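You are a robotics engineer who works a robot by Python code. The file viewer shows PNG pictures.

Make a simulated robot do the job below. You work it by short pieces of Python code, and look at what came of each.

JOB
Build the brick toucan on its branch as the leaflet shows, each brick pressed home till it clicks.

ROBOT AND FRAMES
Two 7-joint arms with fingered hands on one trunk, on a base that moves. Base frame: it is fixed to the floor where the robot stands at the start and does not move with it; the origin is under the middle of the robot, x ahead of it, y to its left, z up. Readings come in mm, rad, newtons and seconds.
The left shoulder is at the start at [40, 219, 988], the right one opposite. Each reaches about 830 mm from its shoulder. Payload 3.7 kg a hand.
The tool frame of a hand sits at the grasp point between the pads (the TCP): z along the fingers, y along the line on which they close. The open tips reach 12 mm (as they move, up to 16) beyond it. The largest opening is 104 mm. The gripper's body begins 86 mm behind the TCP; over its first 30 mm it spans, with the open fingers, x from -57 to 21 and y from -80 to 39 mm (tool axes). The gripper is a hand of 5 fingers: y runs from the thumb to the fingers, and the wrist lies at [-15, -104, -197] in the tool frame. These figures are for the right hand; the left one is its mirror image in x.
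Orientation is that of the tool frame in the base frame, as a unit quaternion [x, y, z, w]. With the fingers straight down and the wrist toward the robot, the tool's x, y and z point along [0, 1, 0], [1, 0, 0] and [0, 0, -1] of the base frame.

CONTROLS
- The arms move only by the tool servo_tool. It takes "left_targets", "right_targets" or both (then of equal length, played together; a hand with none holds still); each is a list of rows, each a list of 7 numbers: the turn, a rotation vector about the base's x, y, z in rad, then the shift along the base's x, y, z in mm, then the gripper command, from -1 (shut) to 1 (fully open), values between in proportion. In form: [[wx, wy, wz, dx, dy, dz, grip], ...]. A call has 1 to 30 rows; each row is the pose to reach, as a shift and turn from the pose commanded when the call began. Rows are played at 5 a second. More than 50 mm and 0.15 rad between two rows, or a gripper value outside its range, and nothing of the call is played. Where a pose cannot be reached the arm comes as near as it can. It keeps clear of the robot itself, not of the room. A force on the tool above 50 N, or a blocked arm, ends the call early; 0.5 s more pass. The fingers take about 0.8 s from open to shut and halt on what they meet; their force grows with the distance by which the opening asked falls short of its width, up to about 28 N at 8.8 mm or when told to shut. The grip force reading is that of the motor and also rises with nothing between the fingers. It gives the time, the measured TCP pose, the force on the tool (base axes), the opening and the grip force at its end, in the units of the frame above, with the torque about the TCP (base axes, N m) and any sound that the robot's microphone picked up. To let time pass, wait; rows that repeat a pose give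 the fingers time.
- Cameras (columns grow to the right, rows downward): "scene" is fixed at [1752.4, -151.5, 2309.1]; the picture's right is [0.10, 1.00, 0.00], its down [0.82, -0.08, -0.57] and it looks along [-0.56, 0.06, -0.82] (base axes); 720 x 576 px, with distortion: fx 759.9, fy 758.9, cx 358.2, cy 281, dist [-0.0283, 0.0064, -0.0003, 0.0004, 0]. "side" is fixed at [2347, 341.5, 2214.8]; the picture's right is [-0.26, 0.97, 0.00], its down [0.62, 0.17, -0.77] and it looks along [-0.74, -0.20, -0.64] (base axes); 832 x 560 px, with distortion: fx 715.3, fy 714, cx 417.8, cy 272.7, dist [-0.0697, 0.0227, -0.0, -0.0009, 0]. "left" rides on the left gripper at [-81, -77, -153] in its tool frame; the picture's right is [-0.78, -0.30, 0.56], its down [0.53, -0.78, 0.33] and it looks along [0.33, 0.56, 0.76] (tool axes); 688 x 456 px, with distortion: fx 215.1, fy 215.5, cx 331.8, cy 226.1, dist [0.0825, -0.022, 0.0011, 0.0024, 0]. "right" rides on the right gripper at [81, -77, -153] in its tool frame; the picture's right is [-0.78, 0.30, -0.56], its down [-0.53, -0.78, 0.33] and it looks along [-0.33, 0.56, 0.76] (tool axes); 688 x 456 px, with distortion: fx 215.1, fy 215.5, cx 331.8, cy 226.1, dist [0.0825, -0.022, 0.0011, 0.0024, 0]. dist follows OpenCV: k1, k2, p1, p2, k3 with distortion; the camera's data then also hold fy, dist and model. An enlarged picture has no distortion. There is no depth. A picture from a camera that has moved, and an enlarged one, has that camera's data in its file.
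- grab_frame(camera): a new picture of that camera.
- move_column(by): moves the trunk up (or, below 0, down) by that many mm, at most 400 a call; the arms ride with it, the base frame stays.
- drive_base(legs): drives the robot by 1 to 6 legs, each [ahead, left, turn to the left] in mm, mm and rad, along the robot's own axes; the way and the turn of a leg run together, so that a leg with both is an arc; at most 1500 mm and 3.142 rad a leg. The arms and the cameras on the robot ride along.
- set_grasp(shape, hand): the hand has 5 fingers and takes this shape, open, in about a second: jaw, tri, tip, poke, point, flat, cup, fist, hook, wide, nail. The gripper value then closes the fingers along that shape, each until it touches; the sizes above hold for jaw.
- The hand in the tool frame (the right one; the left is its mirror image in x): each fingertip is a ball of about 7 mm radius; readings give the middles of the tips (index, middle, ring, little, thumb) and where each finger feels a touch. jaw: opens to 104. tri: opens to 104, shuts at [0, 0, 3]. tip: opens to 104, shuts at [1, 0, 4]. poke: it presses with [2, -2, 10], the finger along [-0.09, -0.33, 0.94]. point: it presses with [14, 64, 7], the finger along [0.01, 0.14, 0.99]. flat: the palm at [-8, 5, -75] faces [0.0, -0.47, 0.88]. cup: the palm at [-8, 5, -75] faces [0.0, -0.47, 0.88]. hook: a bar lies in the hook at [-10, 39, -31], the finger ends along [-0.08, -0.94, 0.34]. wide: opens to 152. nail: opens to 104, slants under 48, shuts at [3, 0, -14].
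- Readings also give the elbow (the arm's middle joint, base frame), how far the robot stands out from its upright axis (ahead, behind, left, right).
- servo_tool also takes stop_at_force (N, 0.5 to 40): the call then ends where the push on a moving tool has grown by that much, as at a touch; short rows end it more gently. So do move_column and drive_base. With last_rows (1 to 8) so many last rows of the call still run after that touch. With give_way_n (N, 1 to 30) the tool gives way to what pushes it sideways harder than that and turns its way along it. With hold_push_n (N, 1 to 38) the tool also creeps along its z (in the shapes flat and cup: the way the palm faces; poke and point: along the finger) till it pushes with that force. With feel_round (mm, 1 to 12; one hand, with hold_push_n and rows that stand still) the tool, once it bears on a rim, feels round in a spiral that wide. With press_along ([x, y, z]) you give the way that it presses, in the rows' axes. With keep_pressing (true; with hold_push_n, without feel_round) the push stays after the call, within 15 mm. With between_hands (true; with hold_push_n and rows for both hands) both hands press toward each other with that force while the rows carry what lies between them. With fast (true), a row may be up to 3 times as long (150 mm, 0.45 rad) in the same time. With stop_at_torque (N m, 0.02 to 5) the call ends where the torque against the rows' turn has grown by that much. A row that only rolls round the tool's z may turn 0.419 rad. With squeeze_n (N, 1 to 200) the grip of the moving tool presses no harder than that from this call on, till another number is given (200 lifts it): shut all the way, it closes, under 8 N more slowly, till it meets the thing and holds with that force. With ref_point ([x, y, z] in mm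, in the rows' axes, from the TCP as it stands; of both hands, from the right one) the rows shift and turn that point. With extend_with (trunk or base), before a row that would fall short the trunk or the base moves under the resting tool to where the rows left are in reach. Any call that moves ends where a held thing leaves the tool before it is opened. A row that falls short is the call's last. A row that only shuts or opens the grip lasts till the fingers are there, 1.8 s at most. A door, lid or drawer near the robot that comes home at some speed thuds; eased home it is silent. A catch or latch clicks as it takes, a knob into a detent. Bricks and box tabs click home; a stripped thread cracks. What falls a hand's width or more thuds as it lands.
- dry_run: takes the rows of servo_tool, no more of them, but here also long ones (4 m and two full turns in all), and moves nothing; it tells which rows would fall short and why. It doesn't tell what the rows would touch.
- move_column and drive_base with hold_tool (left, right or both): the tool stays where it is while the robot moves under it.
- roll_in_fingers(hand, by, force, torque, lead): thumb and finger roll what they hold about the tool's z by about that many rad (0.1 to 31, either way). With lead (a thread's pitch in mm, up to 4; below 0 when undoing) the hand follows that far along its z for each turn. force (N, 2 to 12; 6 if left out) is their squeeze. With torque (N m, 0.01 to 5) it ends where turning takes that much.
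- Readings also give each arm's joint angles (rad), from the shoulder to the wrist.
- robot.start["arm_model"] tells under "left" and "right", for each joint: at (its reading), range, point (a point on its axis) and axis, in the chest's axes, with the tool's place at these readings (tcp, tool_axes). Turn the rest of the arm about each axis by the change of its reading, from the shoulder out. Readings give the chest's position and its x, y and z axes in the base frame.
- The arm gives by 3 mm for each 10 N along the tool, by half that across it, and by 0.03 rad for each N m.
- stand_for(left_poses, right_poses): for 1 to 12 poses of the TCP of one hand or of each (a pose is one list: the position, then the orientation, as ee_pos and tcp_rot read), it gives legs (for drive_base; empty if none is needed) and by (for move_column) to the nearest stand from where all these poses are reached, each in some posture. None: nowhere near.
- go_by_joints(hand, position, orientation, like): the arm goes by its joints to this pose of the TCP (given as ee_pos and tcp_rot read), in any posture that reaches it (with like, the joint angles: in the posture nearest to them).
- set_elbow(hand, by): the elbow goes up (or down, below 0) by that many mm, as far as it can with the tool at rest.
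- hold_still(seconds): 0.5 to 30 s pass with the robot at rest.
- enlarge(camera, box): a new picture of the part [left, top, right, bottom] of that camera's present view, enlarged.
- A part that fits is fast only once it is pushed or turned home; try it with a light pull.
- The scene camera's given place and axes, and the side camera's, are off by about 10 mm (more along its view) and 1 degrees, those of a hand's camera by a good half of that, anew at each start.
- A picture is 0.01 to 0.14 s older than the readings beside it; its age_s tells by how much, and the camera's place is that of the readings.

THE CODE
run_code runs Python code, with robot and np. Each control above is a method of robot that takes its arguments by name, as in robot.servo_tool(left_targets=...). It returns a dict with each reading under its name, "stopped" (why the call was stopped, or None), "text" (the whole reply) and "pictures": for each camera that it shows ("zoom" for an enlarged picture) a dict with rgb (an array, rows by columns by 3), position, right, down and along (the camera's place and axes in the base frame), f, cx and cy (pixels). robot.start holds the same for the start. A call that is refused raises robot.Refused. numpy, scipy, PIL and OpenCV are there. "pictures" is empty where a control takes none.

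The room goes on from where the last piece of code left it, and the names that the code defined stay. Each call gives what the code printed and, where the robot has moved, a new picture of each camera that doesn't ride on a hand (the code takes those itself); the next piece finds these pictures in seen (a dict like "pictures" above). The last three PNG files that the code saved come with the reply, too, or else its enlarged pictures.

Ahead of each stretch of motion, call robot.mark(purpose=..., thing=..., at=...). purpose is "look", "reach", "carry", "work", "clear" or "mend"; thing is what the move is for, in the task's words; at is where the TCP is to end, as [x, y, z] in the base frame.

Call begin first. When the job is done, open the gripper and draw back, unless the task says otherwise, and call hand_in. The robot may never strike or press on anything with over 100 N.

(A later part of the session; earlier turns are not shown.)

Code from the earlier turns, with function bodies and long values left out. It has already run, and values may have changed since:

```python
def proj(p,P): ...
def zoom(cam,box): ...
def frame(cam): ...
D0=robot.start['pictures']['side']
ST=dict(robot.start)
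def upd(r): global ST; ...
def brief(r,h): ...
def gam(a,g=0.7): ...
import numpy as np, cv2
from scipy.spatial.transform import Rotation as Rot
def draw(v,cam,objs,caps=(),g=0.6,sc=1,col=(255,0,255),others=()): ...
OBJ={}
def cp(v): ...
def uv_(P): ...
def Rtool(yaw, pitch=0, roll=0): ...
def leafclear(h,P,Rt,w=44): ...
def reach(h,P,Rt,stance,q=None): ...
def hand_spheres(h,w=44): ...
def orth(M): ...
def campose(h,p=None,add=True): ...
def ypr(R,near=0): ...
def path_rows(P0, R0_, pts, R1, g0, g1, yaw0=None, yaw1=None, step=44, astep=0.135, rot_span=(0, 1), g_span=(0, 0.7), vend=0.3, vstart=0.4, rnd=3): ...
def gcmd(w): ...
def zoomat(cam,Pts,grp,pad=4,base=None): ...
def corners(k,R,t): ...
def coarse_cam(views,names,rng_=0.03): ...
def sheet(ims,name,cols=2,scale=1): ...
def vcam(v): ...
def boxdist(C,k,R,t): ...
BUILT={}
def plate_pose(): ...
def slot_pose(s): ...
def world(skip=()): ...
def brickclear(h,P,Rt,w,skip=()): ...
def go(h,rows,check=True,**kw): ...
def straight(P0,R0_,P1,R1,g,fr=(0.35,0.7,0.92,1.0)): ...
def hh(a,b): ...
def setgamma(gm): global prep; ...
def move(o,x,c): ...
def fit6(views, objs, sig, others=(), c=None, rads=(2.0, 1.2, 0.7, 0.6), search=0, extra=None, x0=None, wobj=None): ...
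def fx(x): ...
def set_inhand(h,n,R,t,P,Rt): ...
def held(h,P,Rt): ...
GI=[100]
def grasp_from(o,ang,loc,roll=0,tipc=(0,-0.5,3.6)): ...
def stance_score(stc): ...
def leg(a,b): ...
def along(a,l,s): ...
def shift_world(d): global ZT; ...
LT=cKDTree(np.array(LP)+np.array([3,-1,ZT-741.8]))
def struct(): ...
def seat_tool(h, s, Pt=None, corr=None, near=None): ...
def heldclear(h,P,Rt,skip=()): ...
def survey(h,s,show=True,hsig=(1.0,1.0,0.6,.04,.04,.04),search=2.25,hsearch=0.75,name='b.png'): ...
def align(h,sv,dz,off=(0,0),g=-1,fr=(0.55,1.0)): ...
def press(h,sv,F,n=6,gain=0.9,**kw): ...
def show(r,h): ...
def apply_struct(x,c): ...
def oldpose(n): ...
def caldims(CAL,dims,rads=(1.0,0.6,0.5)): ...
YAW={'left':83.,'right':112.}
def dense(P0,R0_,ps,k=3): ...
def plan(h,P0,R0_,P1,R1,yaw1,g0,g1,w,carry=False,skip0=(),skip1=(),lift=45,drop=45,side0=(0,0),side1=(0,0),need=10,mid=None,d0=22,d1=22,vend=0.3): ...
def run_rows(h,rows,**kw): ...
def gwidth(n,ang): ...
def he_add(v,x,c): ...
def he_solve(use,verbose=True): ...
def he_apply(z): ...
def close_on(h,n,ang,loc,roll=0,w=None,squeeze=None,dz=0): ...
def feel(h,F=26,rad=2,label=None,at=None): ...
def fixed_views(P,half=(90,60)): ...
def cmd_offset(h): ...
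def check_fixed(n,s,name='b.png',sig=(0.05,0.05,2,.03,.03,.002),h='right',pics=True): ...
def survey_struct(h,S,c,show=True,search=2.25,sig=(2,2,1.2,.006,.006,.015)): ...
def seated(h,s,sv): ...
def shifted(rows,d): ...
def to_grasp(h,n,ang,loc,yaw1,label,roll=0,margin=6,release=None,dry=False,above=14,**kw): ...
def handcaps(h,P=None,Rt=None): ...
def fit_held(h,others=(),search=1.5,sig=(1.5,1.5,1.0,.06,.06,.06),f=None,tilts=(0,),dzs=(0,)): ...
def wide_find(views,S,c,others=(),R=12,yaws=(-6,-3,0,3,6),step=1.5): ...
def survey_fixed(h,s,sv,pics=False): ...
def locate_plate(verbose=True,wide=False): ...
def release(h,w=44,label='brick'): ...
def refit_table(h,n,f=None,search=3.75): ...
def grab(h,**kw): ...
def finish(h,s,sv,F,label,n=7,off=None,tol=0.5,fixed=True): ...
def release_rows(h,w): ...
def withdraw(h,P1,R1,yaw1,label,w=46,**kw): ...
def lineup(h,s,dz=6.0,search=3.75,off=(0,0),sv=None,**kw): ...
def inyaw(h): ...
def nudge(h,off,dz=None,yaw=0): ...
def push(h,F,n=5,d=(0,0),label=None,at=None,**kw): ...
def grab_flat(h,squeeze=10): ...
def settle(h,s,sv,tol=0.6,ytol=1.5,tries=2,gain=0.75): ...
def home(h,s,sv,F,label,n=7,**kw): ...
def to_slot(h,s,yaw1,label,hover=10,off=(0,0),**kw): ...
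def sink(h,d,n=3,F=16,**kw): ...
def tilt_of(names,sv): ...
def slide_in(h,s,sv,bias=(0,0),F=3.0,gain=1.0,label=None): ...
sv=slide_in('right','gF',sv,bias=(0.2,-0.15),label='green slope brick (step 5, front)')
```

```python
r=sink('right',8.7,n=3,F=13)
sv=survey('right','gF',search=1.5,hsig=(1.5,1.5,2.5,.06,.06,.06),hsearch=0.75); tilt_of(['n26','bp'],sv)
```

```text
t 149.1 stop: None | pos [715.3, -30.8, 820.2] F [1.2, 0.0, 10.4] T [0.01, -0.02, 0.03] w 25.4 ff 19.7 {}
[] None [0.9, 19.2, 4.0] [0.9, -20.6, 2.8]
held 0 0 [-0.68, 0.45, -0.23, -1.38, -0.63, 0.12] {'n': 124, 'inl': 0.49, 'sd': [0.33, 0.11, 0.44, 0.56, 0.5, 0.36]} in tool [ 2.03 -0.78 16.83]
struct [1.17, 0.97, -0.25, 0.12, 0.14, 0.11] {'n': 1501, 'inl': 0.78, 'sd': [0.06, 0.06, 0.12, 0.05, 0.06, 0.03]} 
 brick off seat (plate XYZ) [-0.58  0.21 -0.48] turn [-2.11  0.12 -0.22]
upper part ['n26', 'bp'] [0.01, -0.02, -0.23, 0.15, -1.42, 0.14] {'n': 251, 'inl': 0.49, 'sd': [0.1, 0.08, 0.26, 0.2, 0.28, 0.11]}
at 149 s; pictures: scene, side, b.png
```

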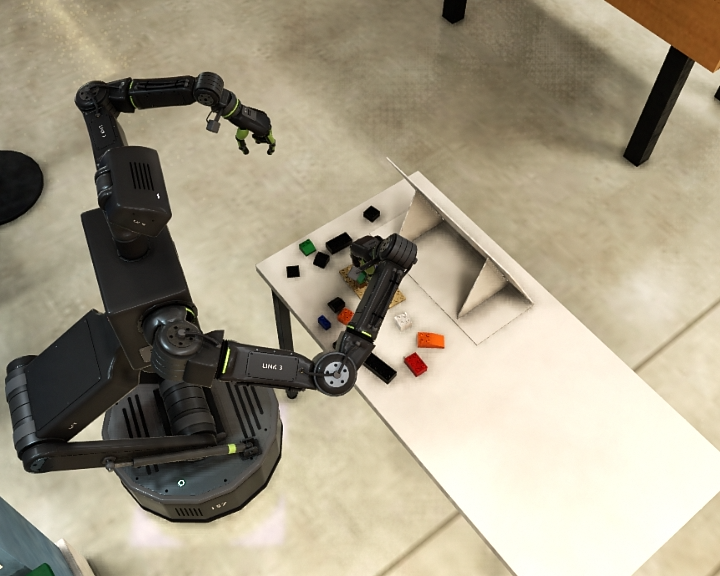

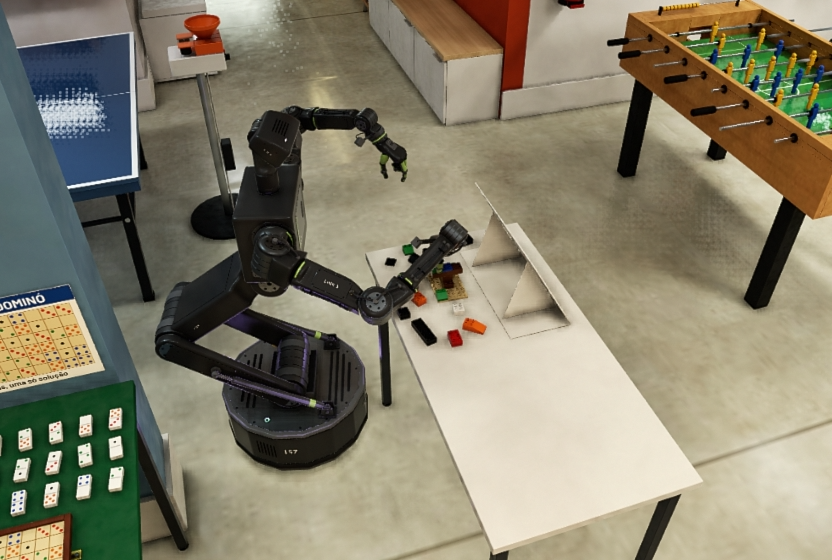

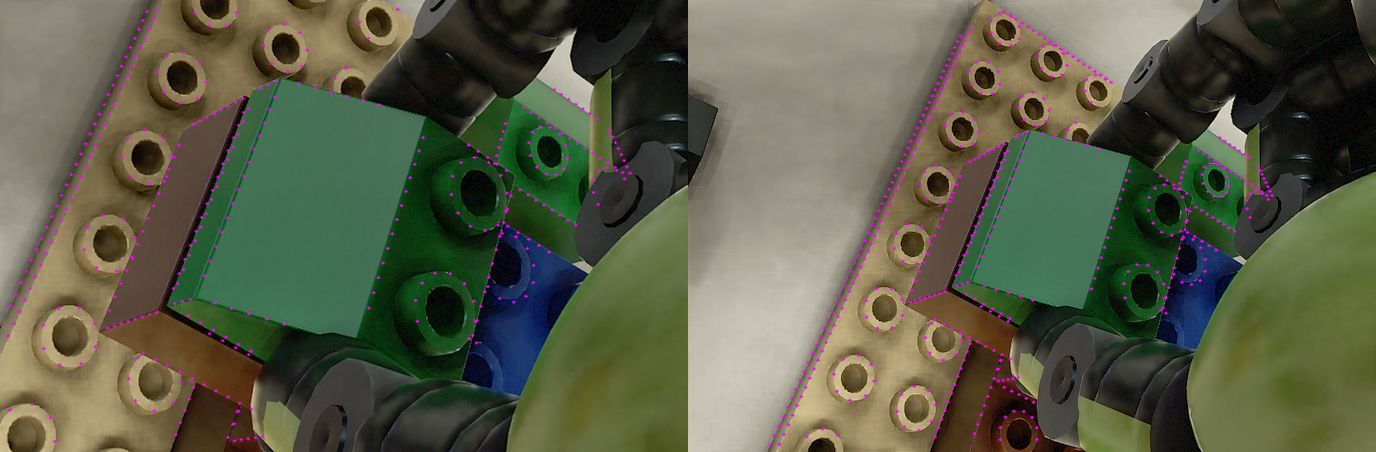

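```python
def part_pose(names,views,c,x0,occ,sig=(1,1,1,.05,.05,.02),pivot=None):
    S=struct(); Rp=plate_pose()[1]
    up=[(OBJ[n]['kind'],*slot_pose(BUILT[n])) for n in names]; lo=[o for o in S if not any(np.allclose(o[2],u[2]) and o[0]==u[0] for u in up)]
    x,i=fit6(views,lo,(2,2,1.2,.006,.006,.015),up+occ,c=c,x0=x0,search=1.5); up=[move(o,x,c) for o in up]; lo=[move(o,x,c) for o in lo]
    x2,i2=fit6(views,up,sig,lo+occ,search=0.75); print(views[0]['cam'],'lower',fx(x),i['inl'],'| upper',names,fx(np.r_[Rp.T@x2[:3],Rp.T@x2[3:]]),i2)
    return lo+[move(o,x2,up[0][2]) for o in up]
O=part_pose(['n26','bp'],sv['views'],sv['c'],sv['x'],[sv['oh']])
FV=fixed_views(slot_pose('n26')[1]); caps=handcaps('right')
for v in FV: v['caps']=caps
O2=part_pose(['n26','bp'],FV[1:],sv['c'],None,[sv['oh']],sig=(.3,1,1,.05,.01,.01))
vh,oh=fit_held('right',sig=(1.5,1.5,2,.08,.08,.06),others=O,tilts=(-4,0,4),dzs=(0,1.5))
R,t=slot_pose('gF'); _,R,t=move((None,R,t),sv['x'],sv['c']); Rp=plate_pose()[1]
print('slope',Rp.T@(oh[2]-t),np.degrees(Rp.T@Rot.from_matrix(oh[1]@R.T).as_rotvec()))
sheet([draw(sv['views'][1],vcam(sv['views'][1]),O+[oh],caps),gam(np.asarray(FV[1]['p']['rgb']),0.55)],'b.png')
```

```text
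right lower [1.15, 1.11, -0.31, 0.04, 0.14, 0.12] 0.77 | upper ['n26', 'bp'] [-0.01, -0.28, -0.17, -0.26, -1.48, 0.38] {'n': 251, 'inl': 0.61, 'sd': [0.3, 0.15, 0.39, 0.31, 0.34, 0.17]}
side lower [0.42, 1.51, -0.23, 0.02, 0.03, -0.02] 0.74 | upper ['n26', 'bp'] [-0.09, -0.14, 0.15, 1.63, -0.52, 0.05] {'n': 359, 'inl': 0.72, 'sd': [0.29, 0.1, 0.26, 0.24, 0.22, 0.18]}
held -4 1.5 [0.95, -0.47, -0.4, -2.73, -2.13, -0.5] {'n': 124, 'inl': 0.6, 'sd': [0.29, 0.1, 0.4, 0.52, 0.47, 0.36]} in tool [ 2.67 -1.47 15.74]
slope [ 0.13 -0.43  0.6 ] [-1.52 -0.46 -0.77]
at 149 s; pictures: b.png
```

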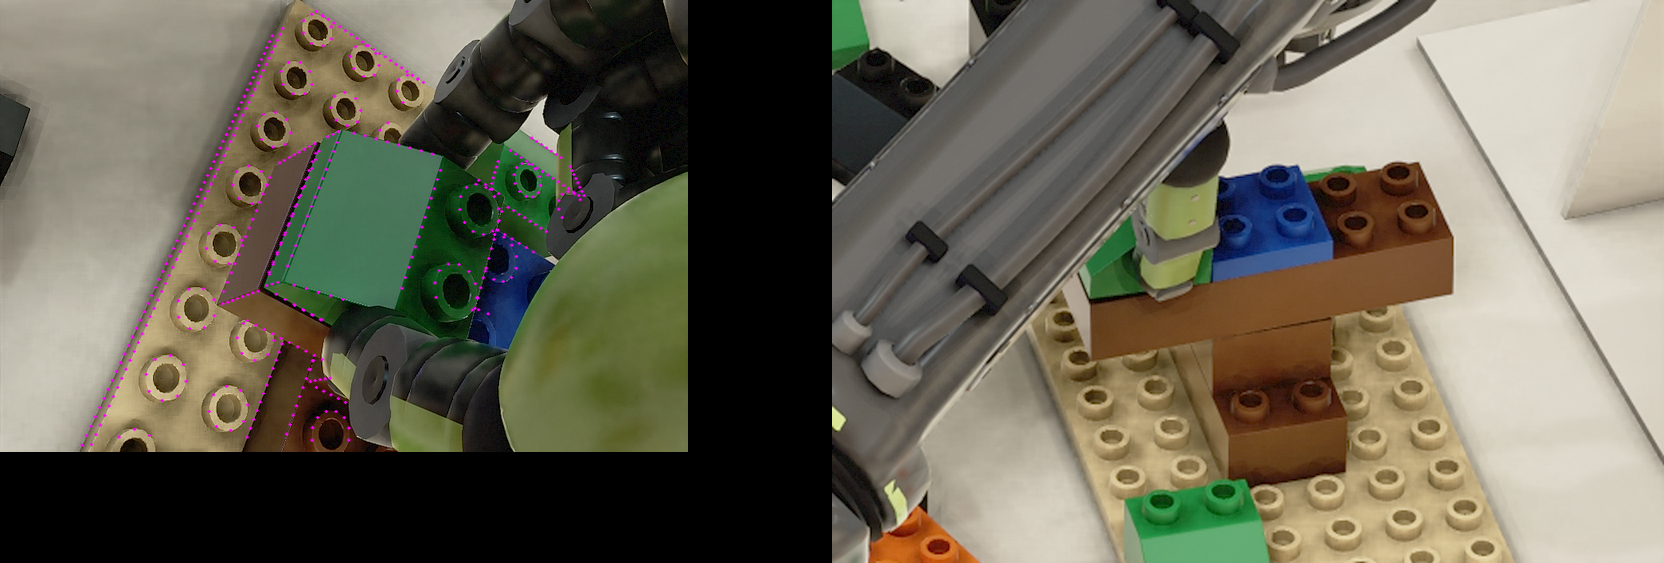

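```python
r=go('right',[[0,0,0,0,0,3,-1],[0,0,0,0,0,5.6,-1]],check=False); show(r,'right')
sv=survey('right','gF',search=1.5,hsig=(1.5,1.5,2.5,.06,.06,.06),hsearch=1.5)
FV=fixed_views(slot_pose('n26')[1]); caps=handcaps('right')
for v in FV: v['caps']=caps
O2=part_pose(['n26','bp'],FV[1:],sv['c'],None,[sv['oh']],sig=(.3,1,1,.05,.01,.01))
cc=proj(cp(dict(cam='side',p=D0,grp=0)),slot_pose('n26')[1])[0]
sheet([draw(sv['views'][1],vcam(sv['views'][1]),[sv['oh']],caps),gam(np.asarray(FV[1]['p']['rgb']),0.55)],'b.png')
```

```text
t 149.7 stop: None | pos [714.7, -30.8, 820.5] F [1.1, -1.3, 3.6] T [0.0, -0.06, 0.01] w 25.4 ff 19.8 {'heard': 'pop'}
t 149.7 stop: None | pos [714.7, -30.8, 820.5] F [1.1, -1.3, 3.6] T [0.0, -0.06, 0.01] w 25.4 ff 19.8 {'heard': 'pop'}
['heard: pop'] None [0.9, 19.2, 4.0] [0.9, -21.0, 2.3]
held 0 0 [0.12, 0.04, -0.48, -0.18, 0.04, 0.18] {'n': 123, 'inl': 0.64, 'sd': [0.28, 0.09, 0.39, 0.49, 0.45, 0.36]} in tool [ 2.72 -1.58 16.21]
struct [1.86, 1.44, -0.37, 0.07, 0.23, -0.0] {'n': 1494, 'inl': 0.78, 'sd': [0.06, 0.06, 0.12, 0.05, 0.06, 0.03]} 
 brick off seat (plate XYZ) [ 0.2  -0.57  0.69] turn [-1.85 -0.52 -0.62]
side lower [0.4, 1.51, -0.23, 0.01, 0.03, -0.02] 0.73 | upper ['n26', 'bp'] [-0.08, -0.14, 0.16, 1.65, -0.52, 0.05] {'n': 354, 'inl': 0.7, 'sd': [0.29, 0.1, 0.26, 0.24, 0.22, 0.18]}
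at 150 s; pictures: scene, side, b.png
```

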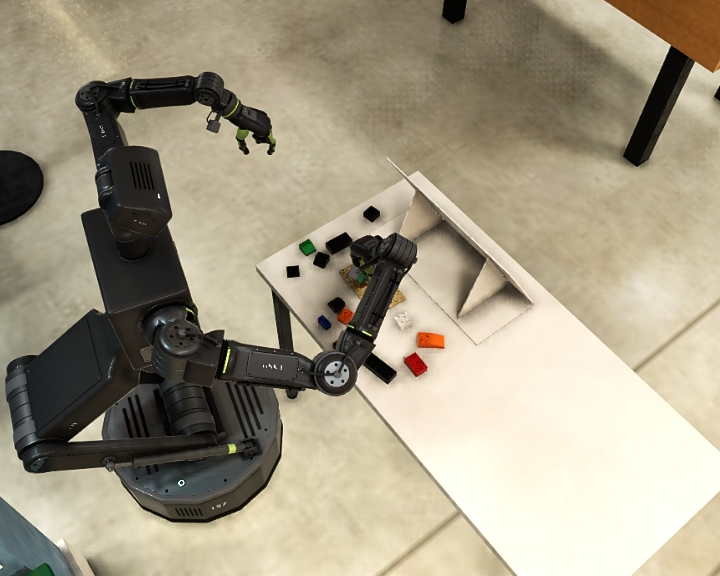

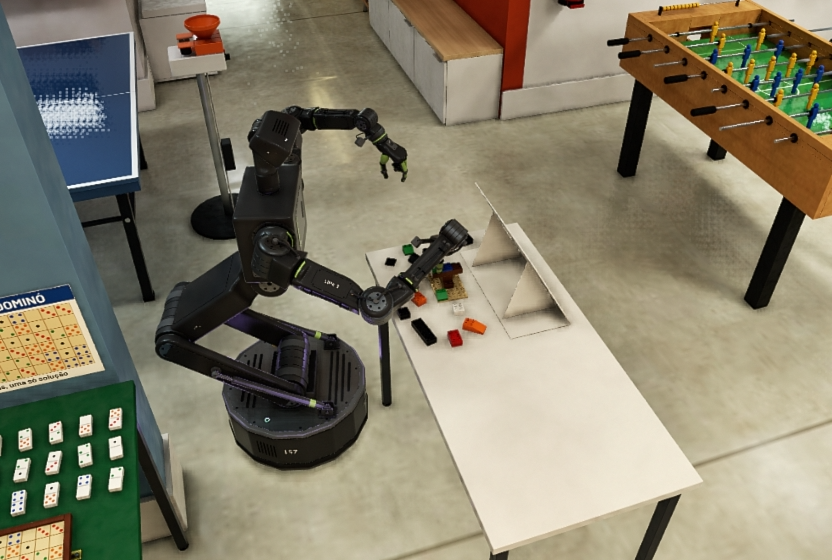

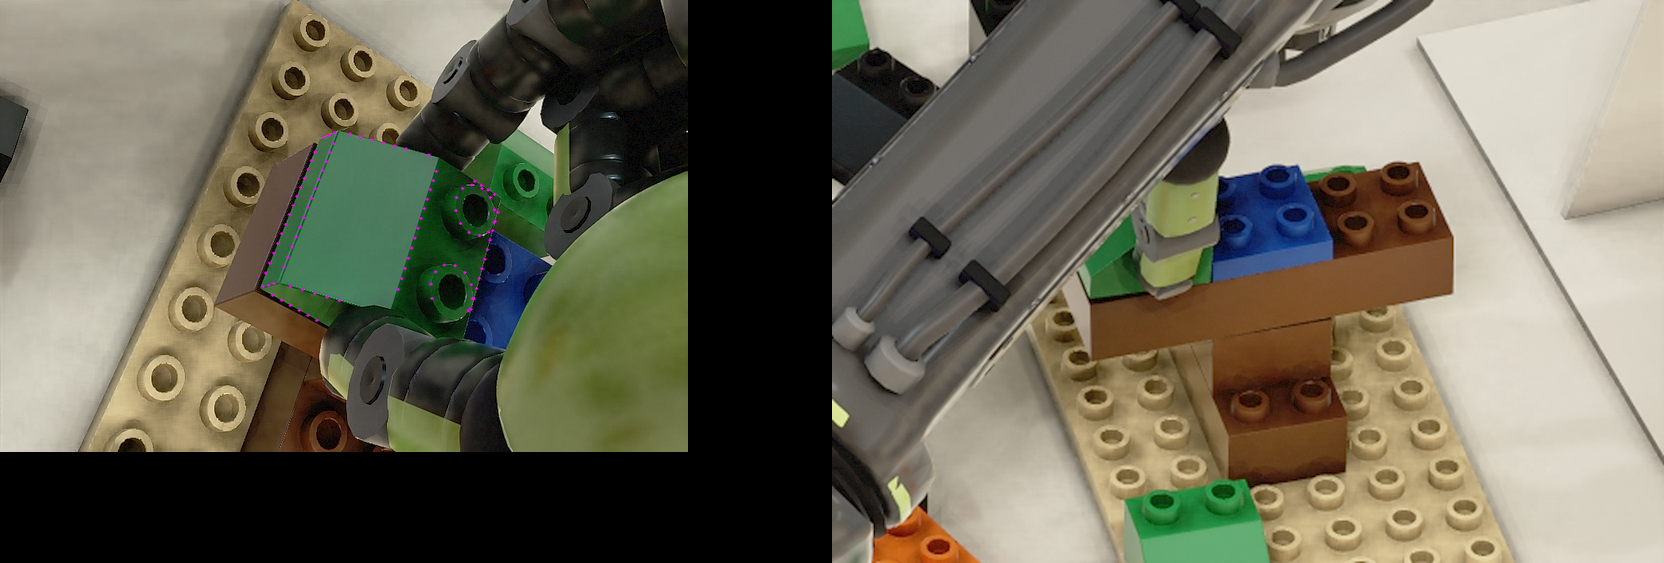

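```python
apply_struct(sv['x'],sv['c'])
robot.mark(purpose='mend',thing='brown branch: hold its far end down',at=[float(x) for x in slot_pose('gB')[1]+[0,0,12]])
r=upd(robot.set_grasp(shape='point',hand='left')); print(r['left_fingertips'],r['left_width'],r.get('heard')); brief(r,'right')
P,Rt=campose('left'); FVl=fixed_views(P+[0,0,45]); 
a=zoom('side',[340,120,430,210]); b=zoom('scene',[190,80,310,180])
sheet([gam(a['rgb'])[:563],gam(b['rgb'])[:563]],'b.png')
```

```text
[[-14.3, 65.8, -0.8], [10.4, -8.2, -51.9], [23.7, -10.3, -58.8], [38.1, -10.3, -60.4], [-18.7, 33.5, -26.9]] 0.0 None
t 151.3 stop: None | pos [714.6, -30.8, 820.5] F [0.0, 0.4, 2.1] T [0.0, 0.0, 0.0] w 25.4 ff 19.6 {}
at 151 s; pictures: scene, side, b.png
```

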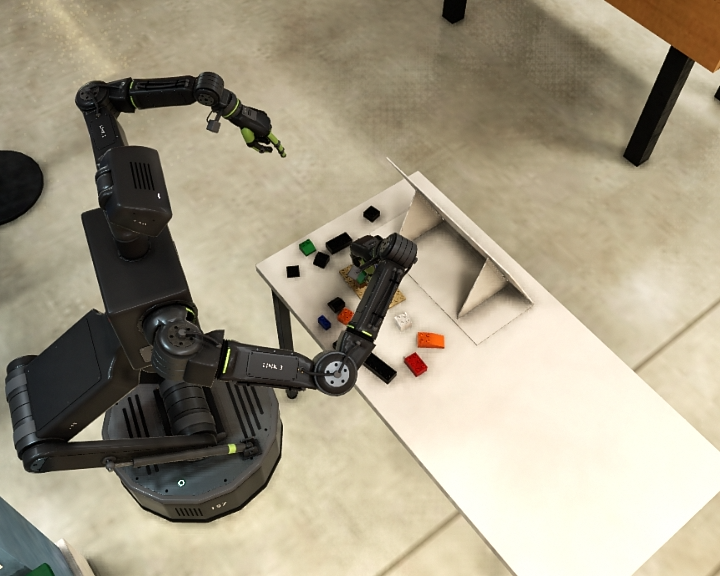

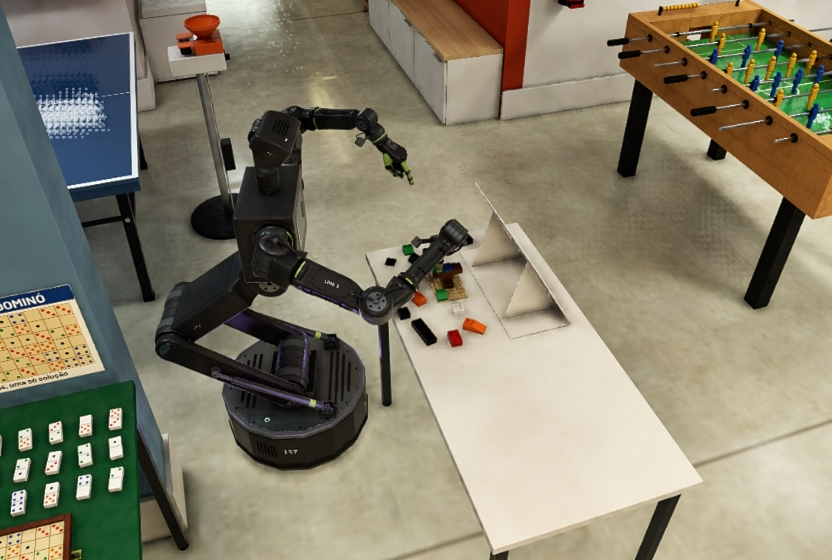

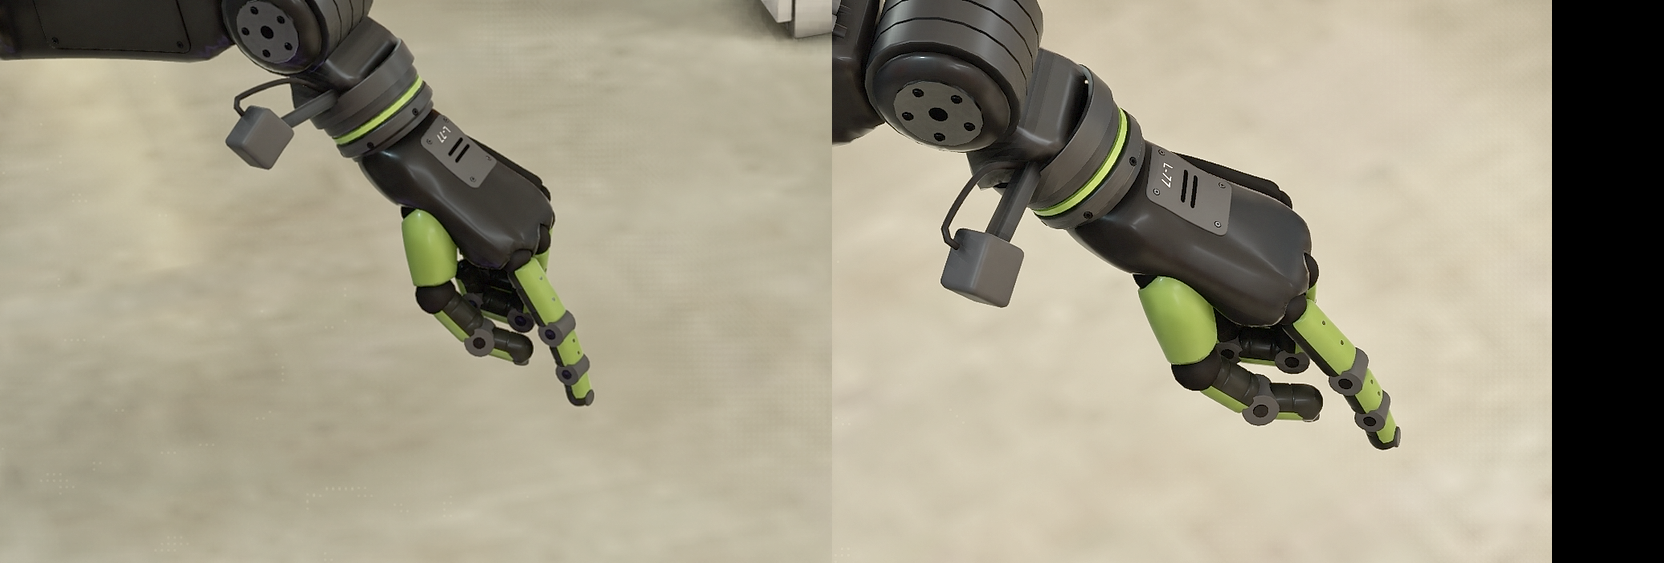

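```python
SHAPE={'left':'point','right':'tip'}
_hs=hand_spheres
PT=np.array([14.3,65.0,-0.3])
def hand_spheres(h,w=44,shape=None):
    if (shape or SHAPE[h])!='point': return _hs(h,w)
    S=[(PT,7.5),((14,62,-12),8.5),((13,59,-22),9),((13,54,-34),9.5),((12,49,-45),10.5),((10,38,-60),10.5),((8,26,-76),12)]
    S+=[((18.7,33.5,-27),8),((20,22,-27),9),((21,10,-28),10),((19,-6,-38),11),((16,-22,-52),14),((12,-36,-75),19)]
    S+=[((-10,-6,-50),8),((-10,14,-42),9),((-11,34,-50),10),((-25,-9,-57),8),((-27,12,-48),9),((-29,29,-57),10),((-38,-9,-59),8),((-42,8,-57),9),((-46,20,-68),10)]
    for x in (4,-17,-38): S+=[((x,12,-90),19),((x,-15,-105),22),((x,-50,-105),25)]
    S+=[((-15,-55,-140),38),((-15,-80,-165),38),((-15,-104,-197),45),((88,-88,-166),24),((50,-85,-165),12)]
    C=np.array([s[0] for s in S],float)
    if h=='left': C[:,0]*=-1
    return C,np.array([s[1] for s in S],float)
def hh2(a,b,wl=32,wr=32,sl=None,sr=None):
    C1,r1=hand_spheres('left',wl,sl);C2,r2=hand_spheres('right',wr,sr); A=C1@a[1].T+a[0];B=C2@b[1].T+b[0]
    return (np.linalg.norm(A[:,None]-B[None],axis=2)-r1[:,None]-r2[None]).min()
def hh(a,b): return hh2(a,b)
STANCE=(*uv_(np.array(ST['chest position'])),np.degrees(1.8790),ST['chest position'][2]); print(STANCE)
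def tip_pose(h,tipc,y,p,ro=0):
    R=Rtool(y,p,ro); return tipc-R@(PT*([-1,1,1] if h=='left' else 1)),R
print('pitch sign',Rtool(0,30,0)[:,2])
def search_point(h,tipc,others,yaws,pitches=(-15,-25,-35,-45),rolls=(-20,0,20),extra=(),top=8):
    out=[]
    for y in yaws:
        for p in pitches:
            for ro in rolls:
                P,R=tip_pose(h,tipc,y,p,ro); C,r=hand_spheres(h,shape='point'); Cw=C@R.T+P
                c1=min((hh2((P,R),o,sl='point',sr='tip') if h=='left' else hh2(o,(P,R),sl='tip',sr='point')) for o in others)
                c2=(LT.query(Cw)[0]-r).min(); c3=min((boxdist(Cw[3:],*o)-r[3:]).min() for o in world()+list(extra))
                out.append((min(c1,c2*0.8,c3*2.5),y,p,ro,c1,c2,c3))
    out.sort(key=lambda t:-t[0])
    for o in out[:top]:
        q,e,mg=reach(h,*tip_pose(h,tipc,*o[1:4]),STANCE); print(np.round(o,0),'ik',round(e,1),round(mg.min(),2),mg.argmin()+1)
PRt=campose('right')
def ppt(x,y,z): k,R,t=plate_pose(); return t+R@np.array([x,y,z],float)
search_point('left',ppt(0,32,64+9),[PRt],(-10,5,20,35,50,65),pitches=(15,25,35,45,-15,-25,-35,-45),top=12)
```

```text
(np.float64(24.69030050008264), np.float64(-297.4318057323655), np.float64(107.65876970508168), 988.4)
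pitch sign [-0.5   0.   -0.87]
[ 29.  35. -35.   0.  29.  39.  18.] ik 0.0 0.81 2
[ 28.  50. -45.   0.  29.  63.  11.] ik 0.1 0.86 4
[ 27.  50. -35. -20.  27.  54.  14.] ik 0.0 0.9 4
[ 27.  50. -25. -20.  27.  49.  15.] ik 0.0 0.94 2
[ 24.  20. -35.  20.  30.  30.  17.] ik 0.0 0.66 2
[ 24.  35. -35.  20.  24.  53.  14.] ik 0.0 0.89 2
[ 23.  50. -15. -20.  23.  43.  18.] ik 0.0 0.88 2
[ 23.  35. -25.   0.  23.  40.  18.] ik 0.0 0.85 2
[ 23.  20. -25.  20.  23.  38.  18.] ik 0.0 0.75 2
[ 23.  35. -35. -20.  35.  28.  18.] ik 0.0 0.73 2
[ 23.  50. -35.   0.  23.  63.  13.] ik 0.0 0.81 4
[ 22.  50. -45.  20.  25.  70.   9.] ik 0.0 0.81 4
at 151 s; pictures: none, as the robot has not moved
```

```python
_hcaps=handcaps
def handcaps(h,P=None,Rt=None):
    if SHAPE[h]!='point': return _hcaps(h,P,Rt)
    if P is None: P,Rt=campose(h,add=False)
    C,r=hand_spheres(h); keep=C[:,2]>-135; C=C[keep]; r=r[keep]
    C2=(C[:12]+C[1:13])/2; r2=(r[:12]+r[1:13])/2; C2=np.delete(C2,6,0); r2=np.delete(r2,6)
    return [(Rt@c+P,a+2) for c,a in zip(np.vstack([C,C2]),np.r_[r,r2])]
def to_point(h,tipc,y,p,ro,label,above=20,via=None,purpose='reach',lift=0):
    P0,R0_=campose(h); P1,R1=tip_pose(h,tipc,y,p,ro); Ph=P1+[0,0,above]
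    back=-np.r_[np.cos(np.radians(y)),np.sin(np.radians(y)),0]
    pts=([P0+[0,0,lift]] if lift else [])+([np.array(v,float) for v in via] if via else [])+[Ph+back*60+[0,0,25],Ph]
    rows,ps=path_rows(P0,R0_,pts,R1,1,1,yaw0=YAW[h],yaw1=y,rot_span=(0,0.8)); D=dense(P0,R0_,ps); po=campose('right' if h=='left' else 'left')
    hc=[hh(*(((P,R),po) if h=='left' else (po,(P,R)))) for P,R in D]; lc=[leafclear(h,P,R) for P,R in D]; bc=[brickclear(h,P,R,32) for P,R in D]
    print(len(rows),'other hand',round(min(hc)),'leaf',round(min(lc)),'bricks',round(min(bc)))
    assert min(hc)>10 and min(lc)>12 and min(bc)>5
    r=robot.dry_run(**{h+'_targets':rows})
    if 'every row is in reach' not in r['text']: raise RuntimeError(r['text'])
    robot.mark(purpose=purpose,thing=label,at=[float(x) for x in P1]); r=go(h,rows,check=False); YAW[h]=y; print(r.get('heard'),r[h+'_fingertips'][0]); return r
r=to_point('left',ppt(0,32,64+9),38,-32,0,'brown branch: hold its far end down',purpose='mend'); brief(r,'right')
def struct_from(h,c,occ=(),name='b.png',search=3.75):
    f=frame(h); P,Rt=campose(h,f); caps=handcaps('left')+handcaps('right'); GI[0]+=1; S=struct()
    vs=[zoomat(h,c+np.array([[x,y,z] for x in(-35,35) for y in(-35,35) for z in(-20,15)]),GI[0],2,f),zoomat(h,np.vstack([corners(*o) for o in S]),GI[0],2,f)]
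    for v in vs: v['caps']=caps
    x,info=fit6(vs,S,(3,3,1.5,.006,.006,.015),list(occ),c=c,search=search); print('struct',fx(x),info)
    sheet([draw(v,vcam(v),[move(o,x,c) for o in S],caps,others=occ) for v in vs],name); return x,P,Rt,vs
x,P,Rt,vs=struct_from('left',ppt(0,32,64),[sv['oh']])
```

```text
12 other hand 13 leaf 49 bricks 17
t 154.2 stop: None | pos [637.6, 1.2, 797.8] F [-0.2, -0.3, -0.3] T [0.0, 0.0, -0.02] w 0.0 ff 0.0 {}
None [-14.0, 62.7, 0.1]
t 154.2 stop: None | pos [714.4, -29.0, 819.6] F [0.0, -0.1, 2.6] T [-0.05, -0.02, -0.02] w 25.4 ff 20.0 {}
struct [-2.69, 1.8, 0.63, -0.05, 0.26, 0.13] {'n': 1644, 'inl': 0.51, 'sd': [0.06, 0.07, 0.06, 0.05, 0.06, 0.05]}
at 154 s; pictures: scene, side, b.png
```

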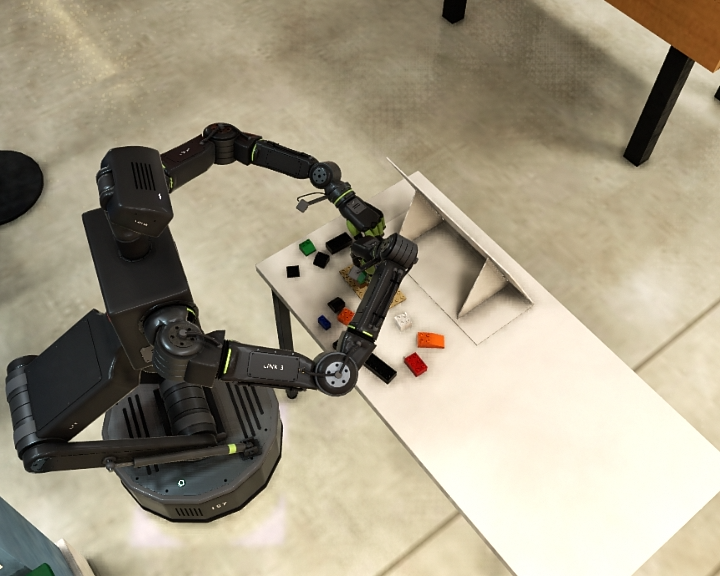

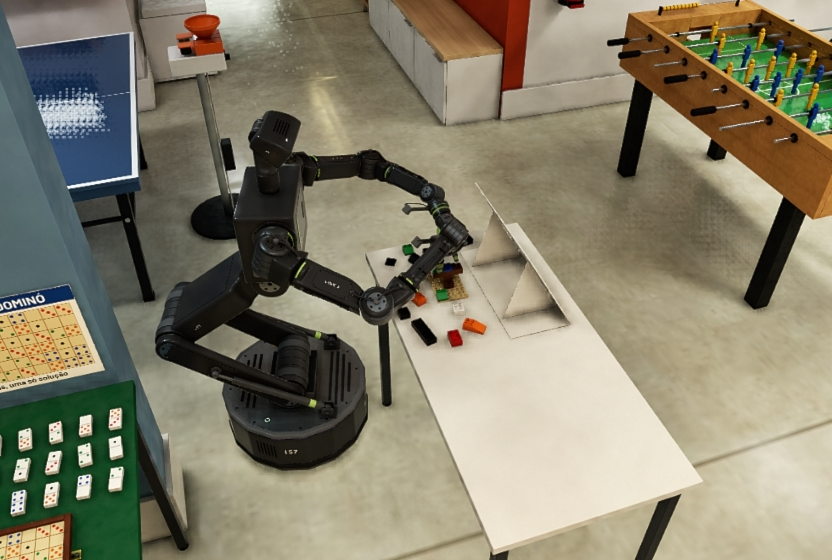

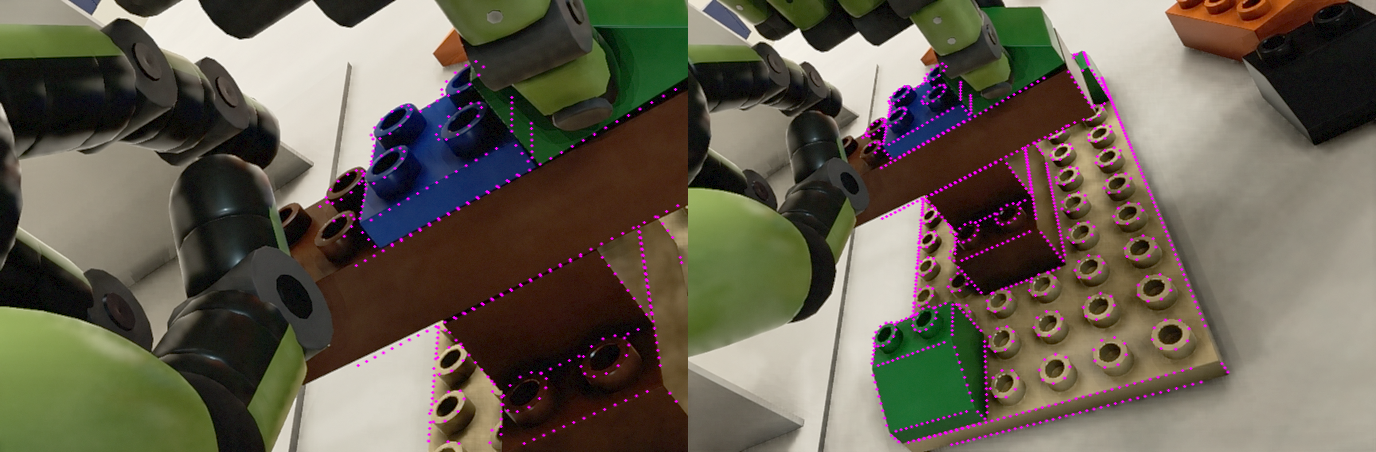

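```python
PT=np.array([14.2,64.0,0.0])
def hold_down(h,tipc,P,Rt,F,n=6):
    tip=P+Rt@(PT*([-1,1,1] if h=='left' else 1)); d=tipc-tip; print('to go',d)
    go(h,[[0,0,0,float(d[0]),float(d[1]),float(d[2]*s),1] for s in(0.55,1.0)],check=False)
    r=upd(robot.servo_tool(**{h+'_targets':[[0,0,0,0,0,0,1]]*n},hold_push_n=F,press_along=[0,0,-1],keep_pressing=True)); show(r,h); print(r.get(h+'_touch'))
    P,Rt=campose(h); print('tip now',plate_pose()[1].T@(P+Rt@np.array(r[h+'_fingertips'][0])-tipc)); return r
r=hold_down('left',ppt(0,32,64+13)+x[:3],P,Rt,7); brief(r,'right')
x,P,Rt,vs=struct_from('left',ppt(0,32,64),[sv['oh']])
```

```text
to go [ -3.95   2.   -14.4 ]
t 155.0 stop: None | pos [632.2, 3.4, 784.2] F [-0.2, 0.6, 0.6] T [-0.04, -0.04, -0.04] w 0.0 ff 0.0 {}
t 156.7 stop: None | pos [633.8, 3.7, 774.4] F [1.2, -0.6, 4.2] T [0.12, -0.21, -0.04] w 0.0 ff 0.1 {}
[] [0.37, -0.28, 2.43] [-13.7, 64.9, -1.7] [-18.1, 30.9, -26.6]
[[-12.7, 62.5, 1.8], None, None, None, None]
tip now [-0.64 -0.8  -6.8 ]
t 156.7 stop: None | pos [714.5, -28.5, 819.8] F [-1.1, 0.0, 2.2] T [-0.01, -0.01, 0.0] w 25.4 ff 19.9 {}
struct [-2.37, 0.94, 0.26, 0.03, 0.17, 0.19] {'n': 1585, 'inl': 0.54, 'sd': [0.07, 0.07, 0.05, 0.05, 0.06, 0.05]}
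at 157 s; pictures: scene, side, b.png
```

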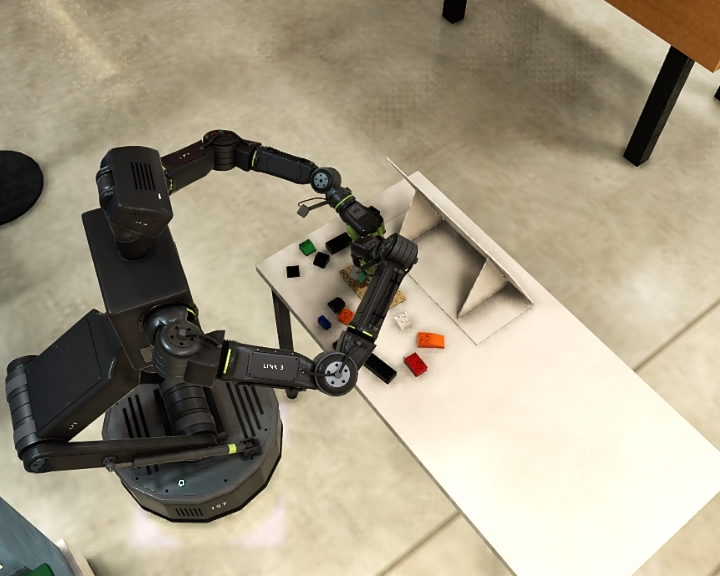

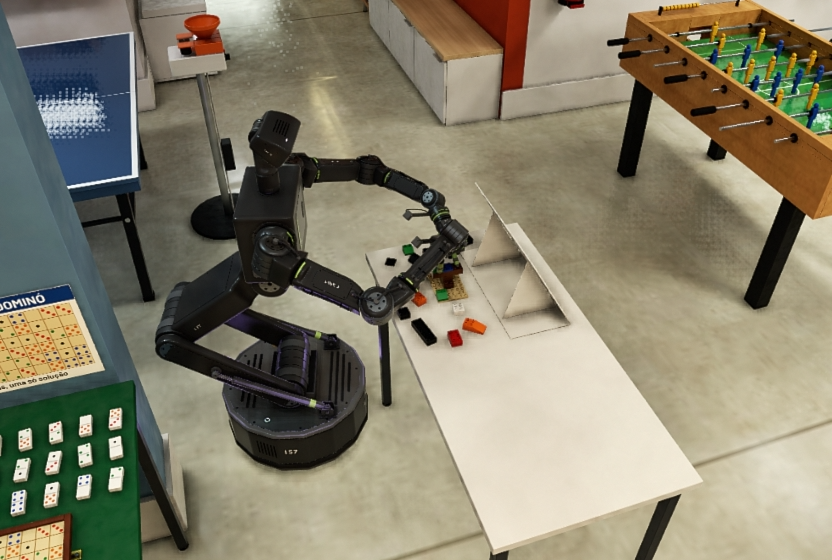

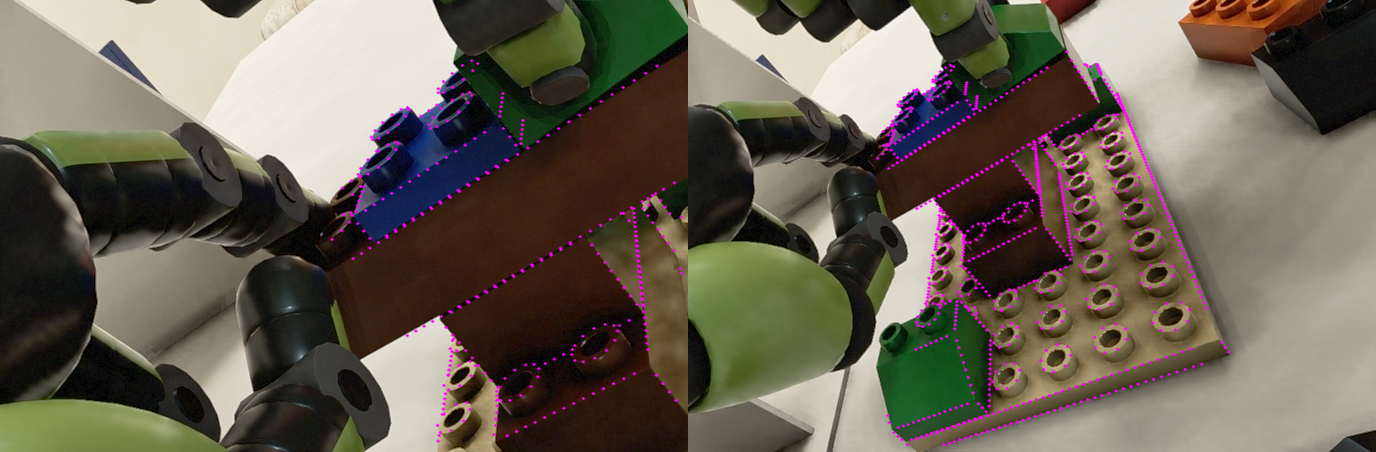

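```python
import inspect
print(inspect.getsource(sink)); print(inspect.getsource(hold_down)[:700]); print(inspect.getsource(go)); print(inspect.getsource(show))
FV=fixed_views(ppt(0,0,60))
f1=frame('left'); f2=frame('right')
sheet([gam(np.asarray(v['p']['rgb']),0.6)[:563] for v in FV],'a.png')
sheet([gam(np.asarray(f1['rgb']),0.6),gam(np.asarray(f2['rgb']),0.6)],'b.png')
```

```text
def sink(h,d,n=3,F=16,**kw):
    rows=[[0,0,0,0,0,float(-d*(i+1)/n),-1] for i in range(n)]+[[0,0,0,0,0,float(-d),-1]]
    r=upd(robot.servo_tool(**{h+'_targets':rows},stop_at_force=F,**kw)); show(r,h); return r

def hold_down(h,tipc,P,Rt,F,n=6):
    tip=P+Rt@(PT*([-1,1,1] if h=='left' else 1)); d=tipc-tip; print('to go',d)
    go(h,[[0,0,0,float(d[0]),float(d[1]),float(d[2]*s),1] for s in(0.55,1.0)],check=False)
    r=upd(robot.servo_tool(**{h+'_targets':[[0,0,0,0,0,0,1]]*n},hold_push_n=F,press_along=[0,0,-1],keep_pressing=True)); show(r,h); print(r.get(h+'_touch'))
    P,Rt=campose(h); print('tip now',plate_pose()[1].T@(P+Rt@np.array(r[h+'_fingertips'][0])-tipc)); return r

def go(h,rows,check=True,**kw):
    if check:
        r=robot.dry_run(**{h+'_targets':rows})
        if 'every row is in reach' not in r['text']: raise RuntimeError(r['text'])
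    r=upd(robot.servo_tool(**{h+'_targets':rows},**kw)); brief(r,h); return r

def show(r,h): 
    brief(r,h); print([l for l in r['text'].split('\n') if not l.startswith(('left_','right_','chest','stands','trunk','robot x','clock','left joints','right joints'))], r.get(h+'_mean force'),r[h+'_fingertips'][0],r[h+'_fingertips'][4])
at 157 s; pictures: a.png, b.png
```

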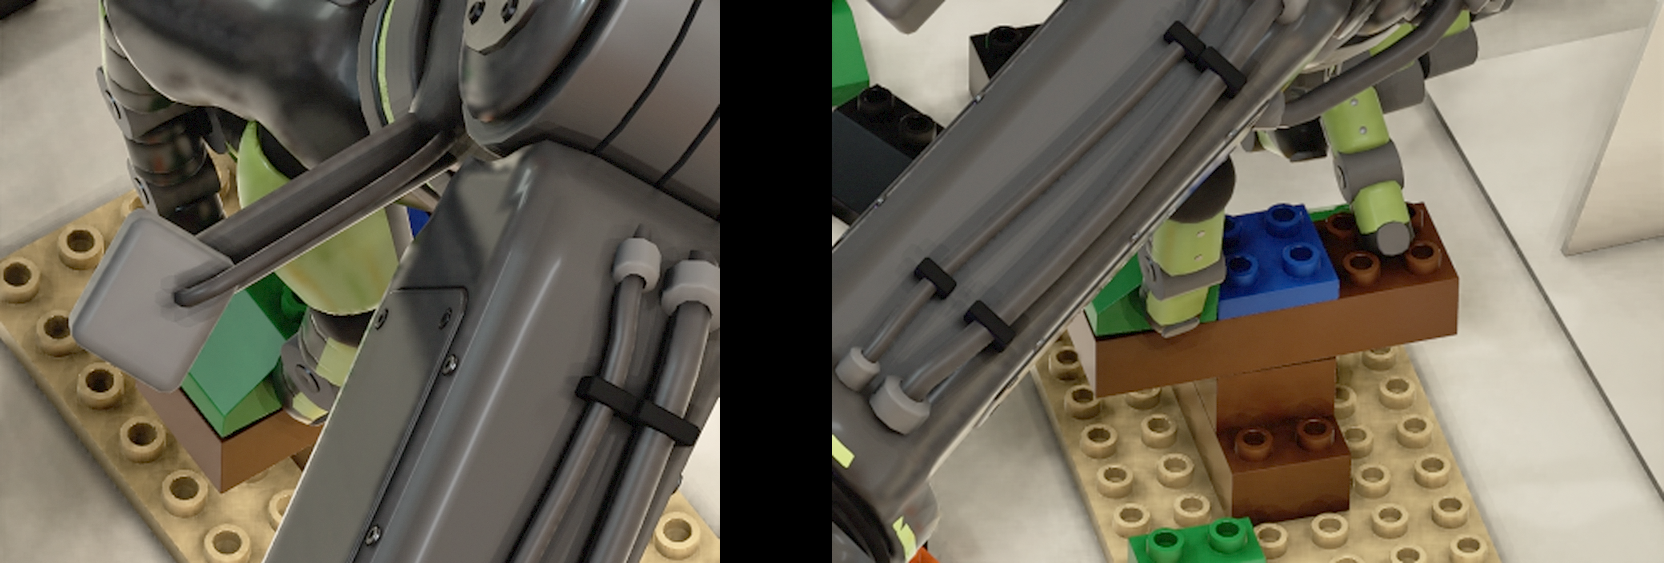

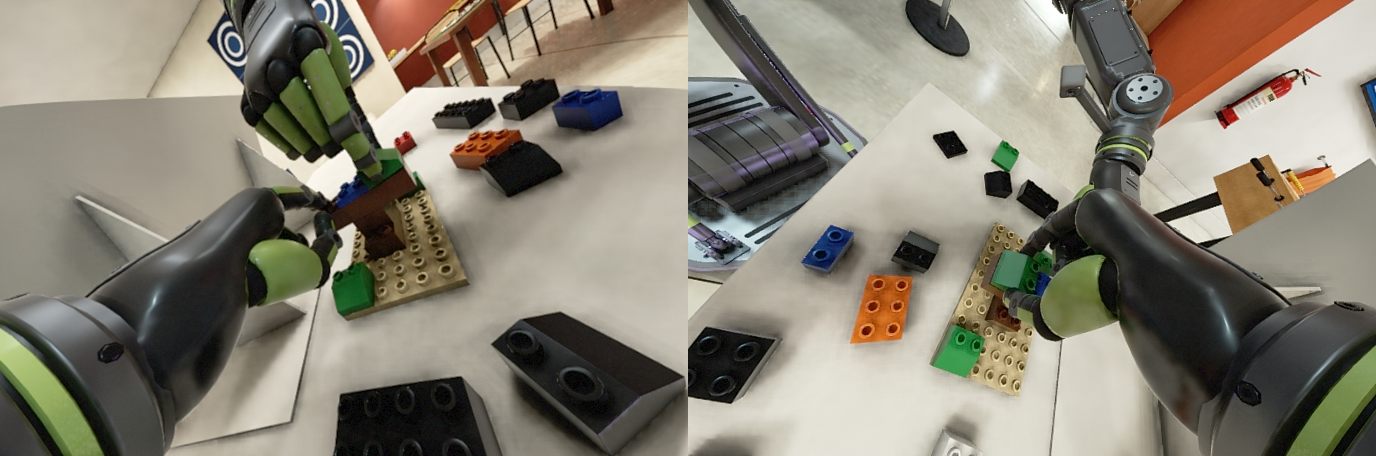

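```python
robot.mark(purpose='mend',thing='green leaf and brown branch: press home with the far end held down',at=[float(x) for x in campose('right')[0]])
r=push('right',9,n=6); print(r.get('heard'),r['left_force'],r.get('left_still pressing with'),r['left_ee_pos'],r['left_fingertips'][0])
print(r['text'])
```

```text
t 158.0 stop: None | pos [716.1, -27.7, 819.9] F [-0.5, 1.2, 9.2] T [0.0, 0.0, 0.01] w 25.4 ff 19.9 {'heard': 'click'}
['heard: click'] [-0.41, 1.22, 7.54] [0.9, 19.2, 4.0] [0.0, -20.8, 1.7]
click [0.4, -0.3, 6.9] 7 [635.9, 3.8, 774.0] [-14.0, 62.8, 0.0]
clock: 158.0
left_ee_pos: [635.9, 3.8, 774.0]
left_tcp_rot: [0.421, 0.862, 0.252, 0.123]
left_force: [0.4, -0.3, 6.9]
left_mean force: [1.21, -0.23, 5.83]
left_still pressing with: 7
left_ft_torque: [0.18, -0.35, 0.0]
left_width: 0.0
left_finger_force: 0.0
left_shape: point
left_fingertips: [[-14.0, 62.8, 0.0], [11.2, -6.8, -57.3], [24.3, -9.3, -61.8], [37.0, -10.1, -66.5], [-18.1, 30.9, -26.6]]
left_touch: [[-11.4, 64.9, 2.7], -, -, -, -]
left_joint angles: [1.143, 0.592, -1.244, 1.468, 1.983, -0.557, -0.84]
left_elbow: [346.8, -369.3, 882.3]
right_ee_pos: [716.1, -27.7, 819.9]
right_tcp_rot: [0.859, -0.512, -0.003, 0.006]
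right_force: [-0.5, 1.2, 9.2]
right_mean force: [-0.41, 1.22, 7.54]
right_ft_torque: [0.0, 0.0, 0.01]
right_width: 25.4
right_finger_force: 19.9
right_shape: tip
right_fingertips: [[0.9, 19.2, 4.0], [-9.0, -3.5, -58.1], [-24.4, -4.2, -66.4], [-36.8, -5.4, -71.1], [0.0, -20.8, 1.7]]
right_touch: [[-0.5, 14.7, 4.1], -, -, -, [-0.4, -16.5, 3.0]]
right_joint angles: [1.253, 0.449, -0.922, 1.349, 1.705, -1.595, -0.918]
right_elbow: [1027.5, -122.5, 909.5]
right joints allow a turn about the tool's z of: [4.189, -1.745]
trunk travel left (down, up): [-228.0, 243.0]
robot x, y, heading: [800.2, -533.7, 1.88]
stands out: [610.0, 428.0, 456.0, 422.0]
chest position: [797.6, -531.7, 988.1]
chest axes: [[-0.3033, 0.9529, -0.0006], [-0.9529, -0.3033, -0.0002], [-0.0003, 0.0005, 1.0]]
heard: click
at 158 s; pictures: scene, side
```

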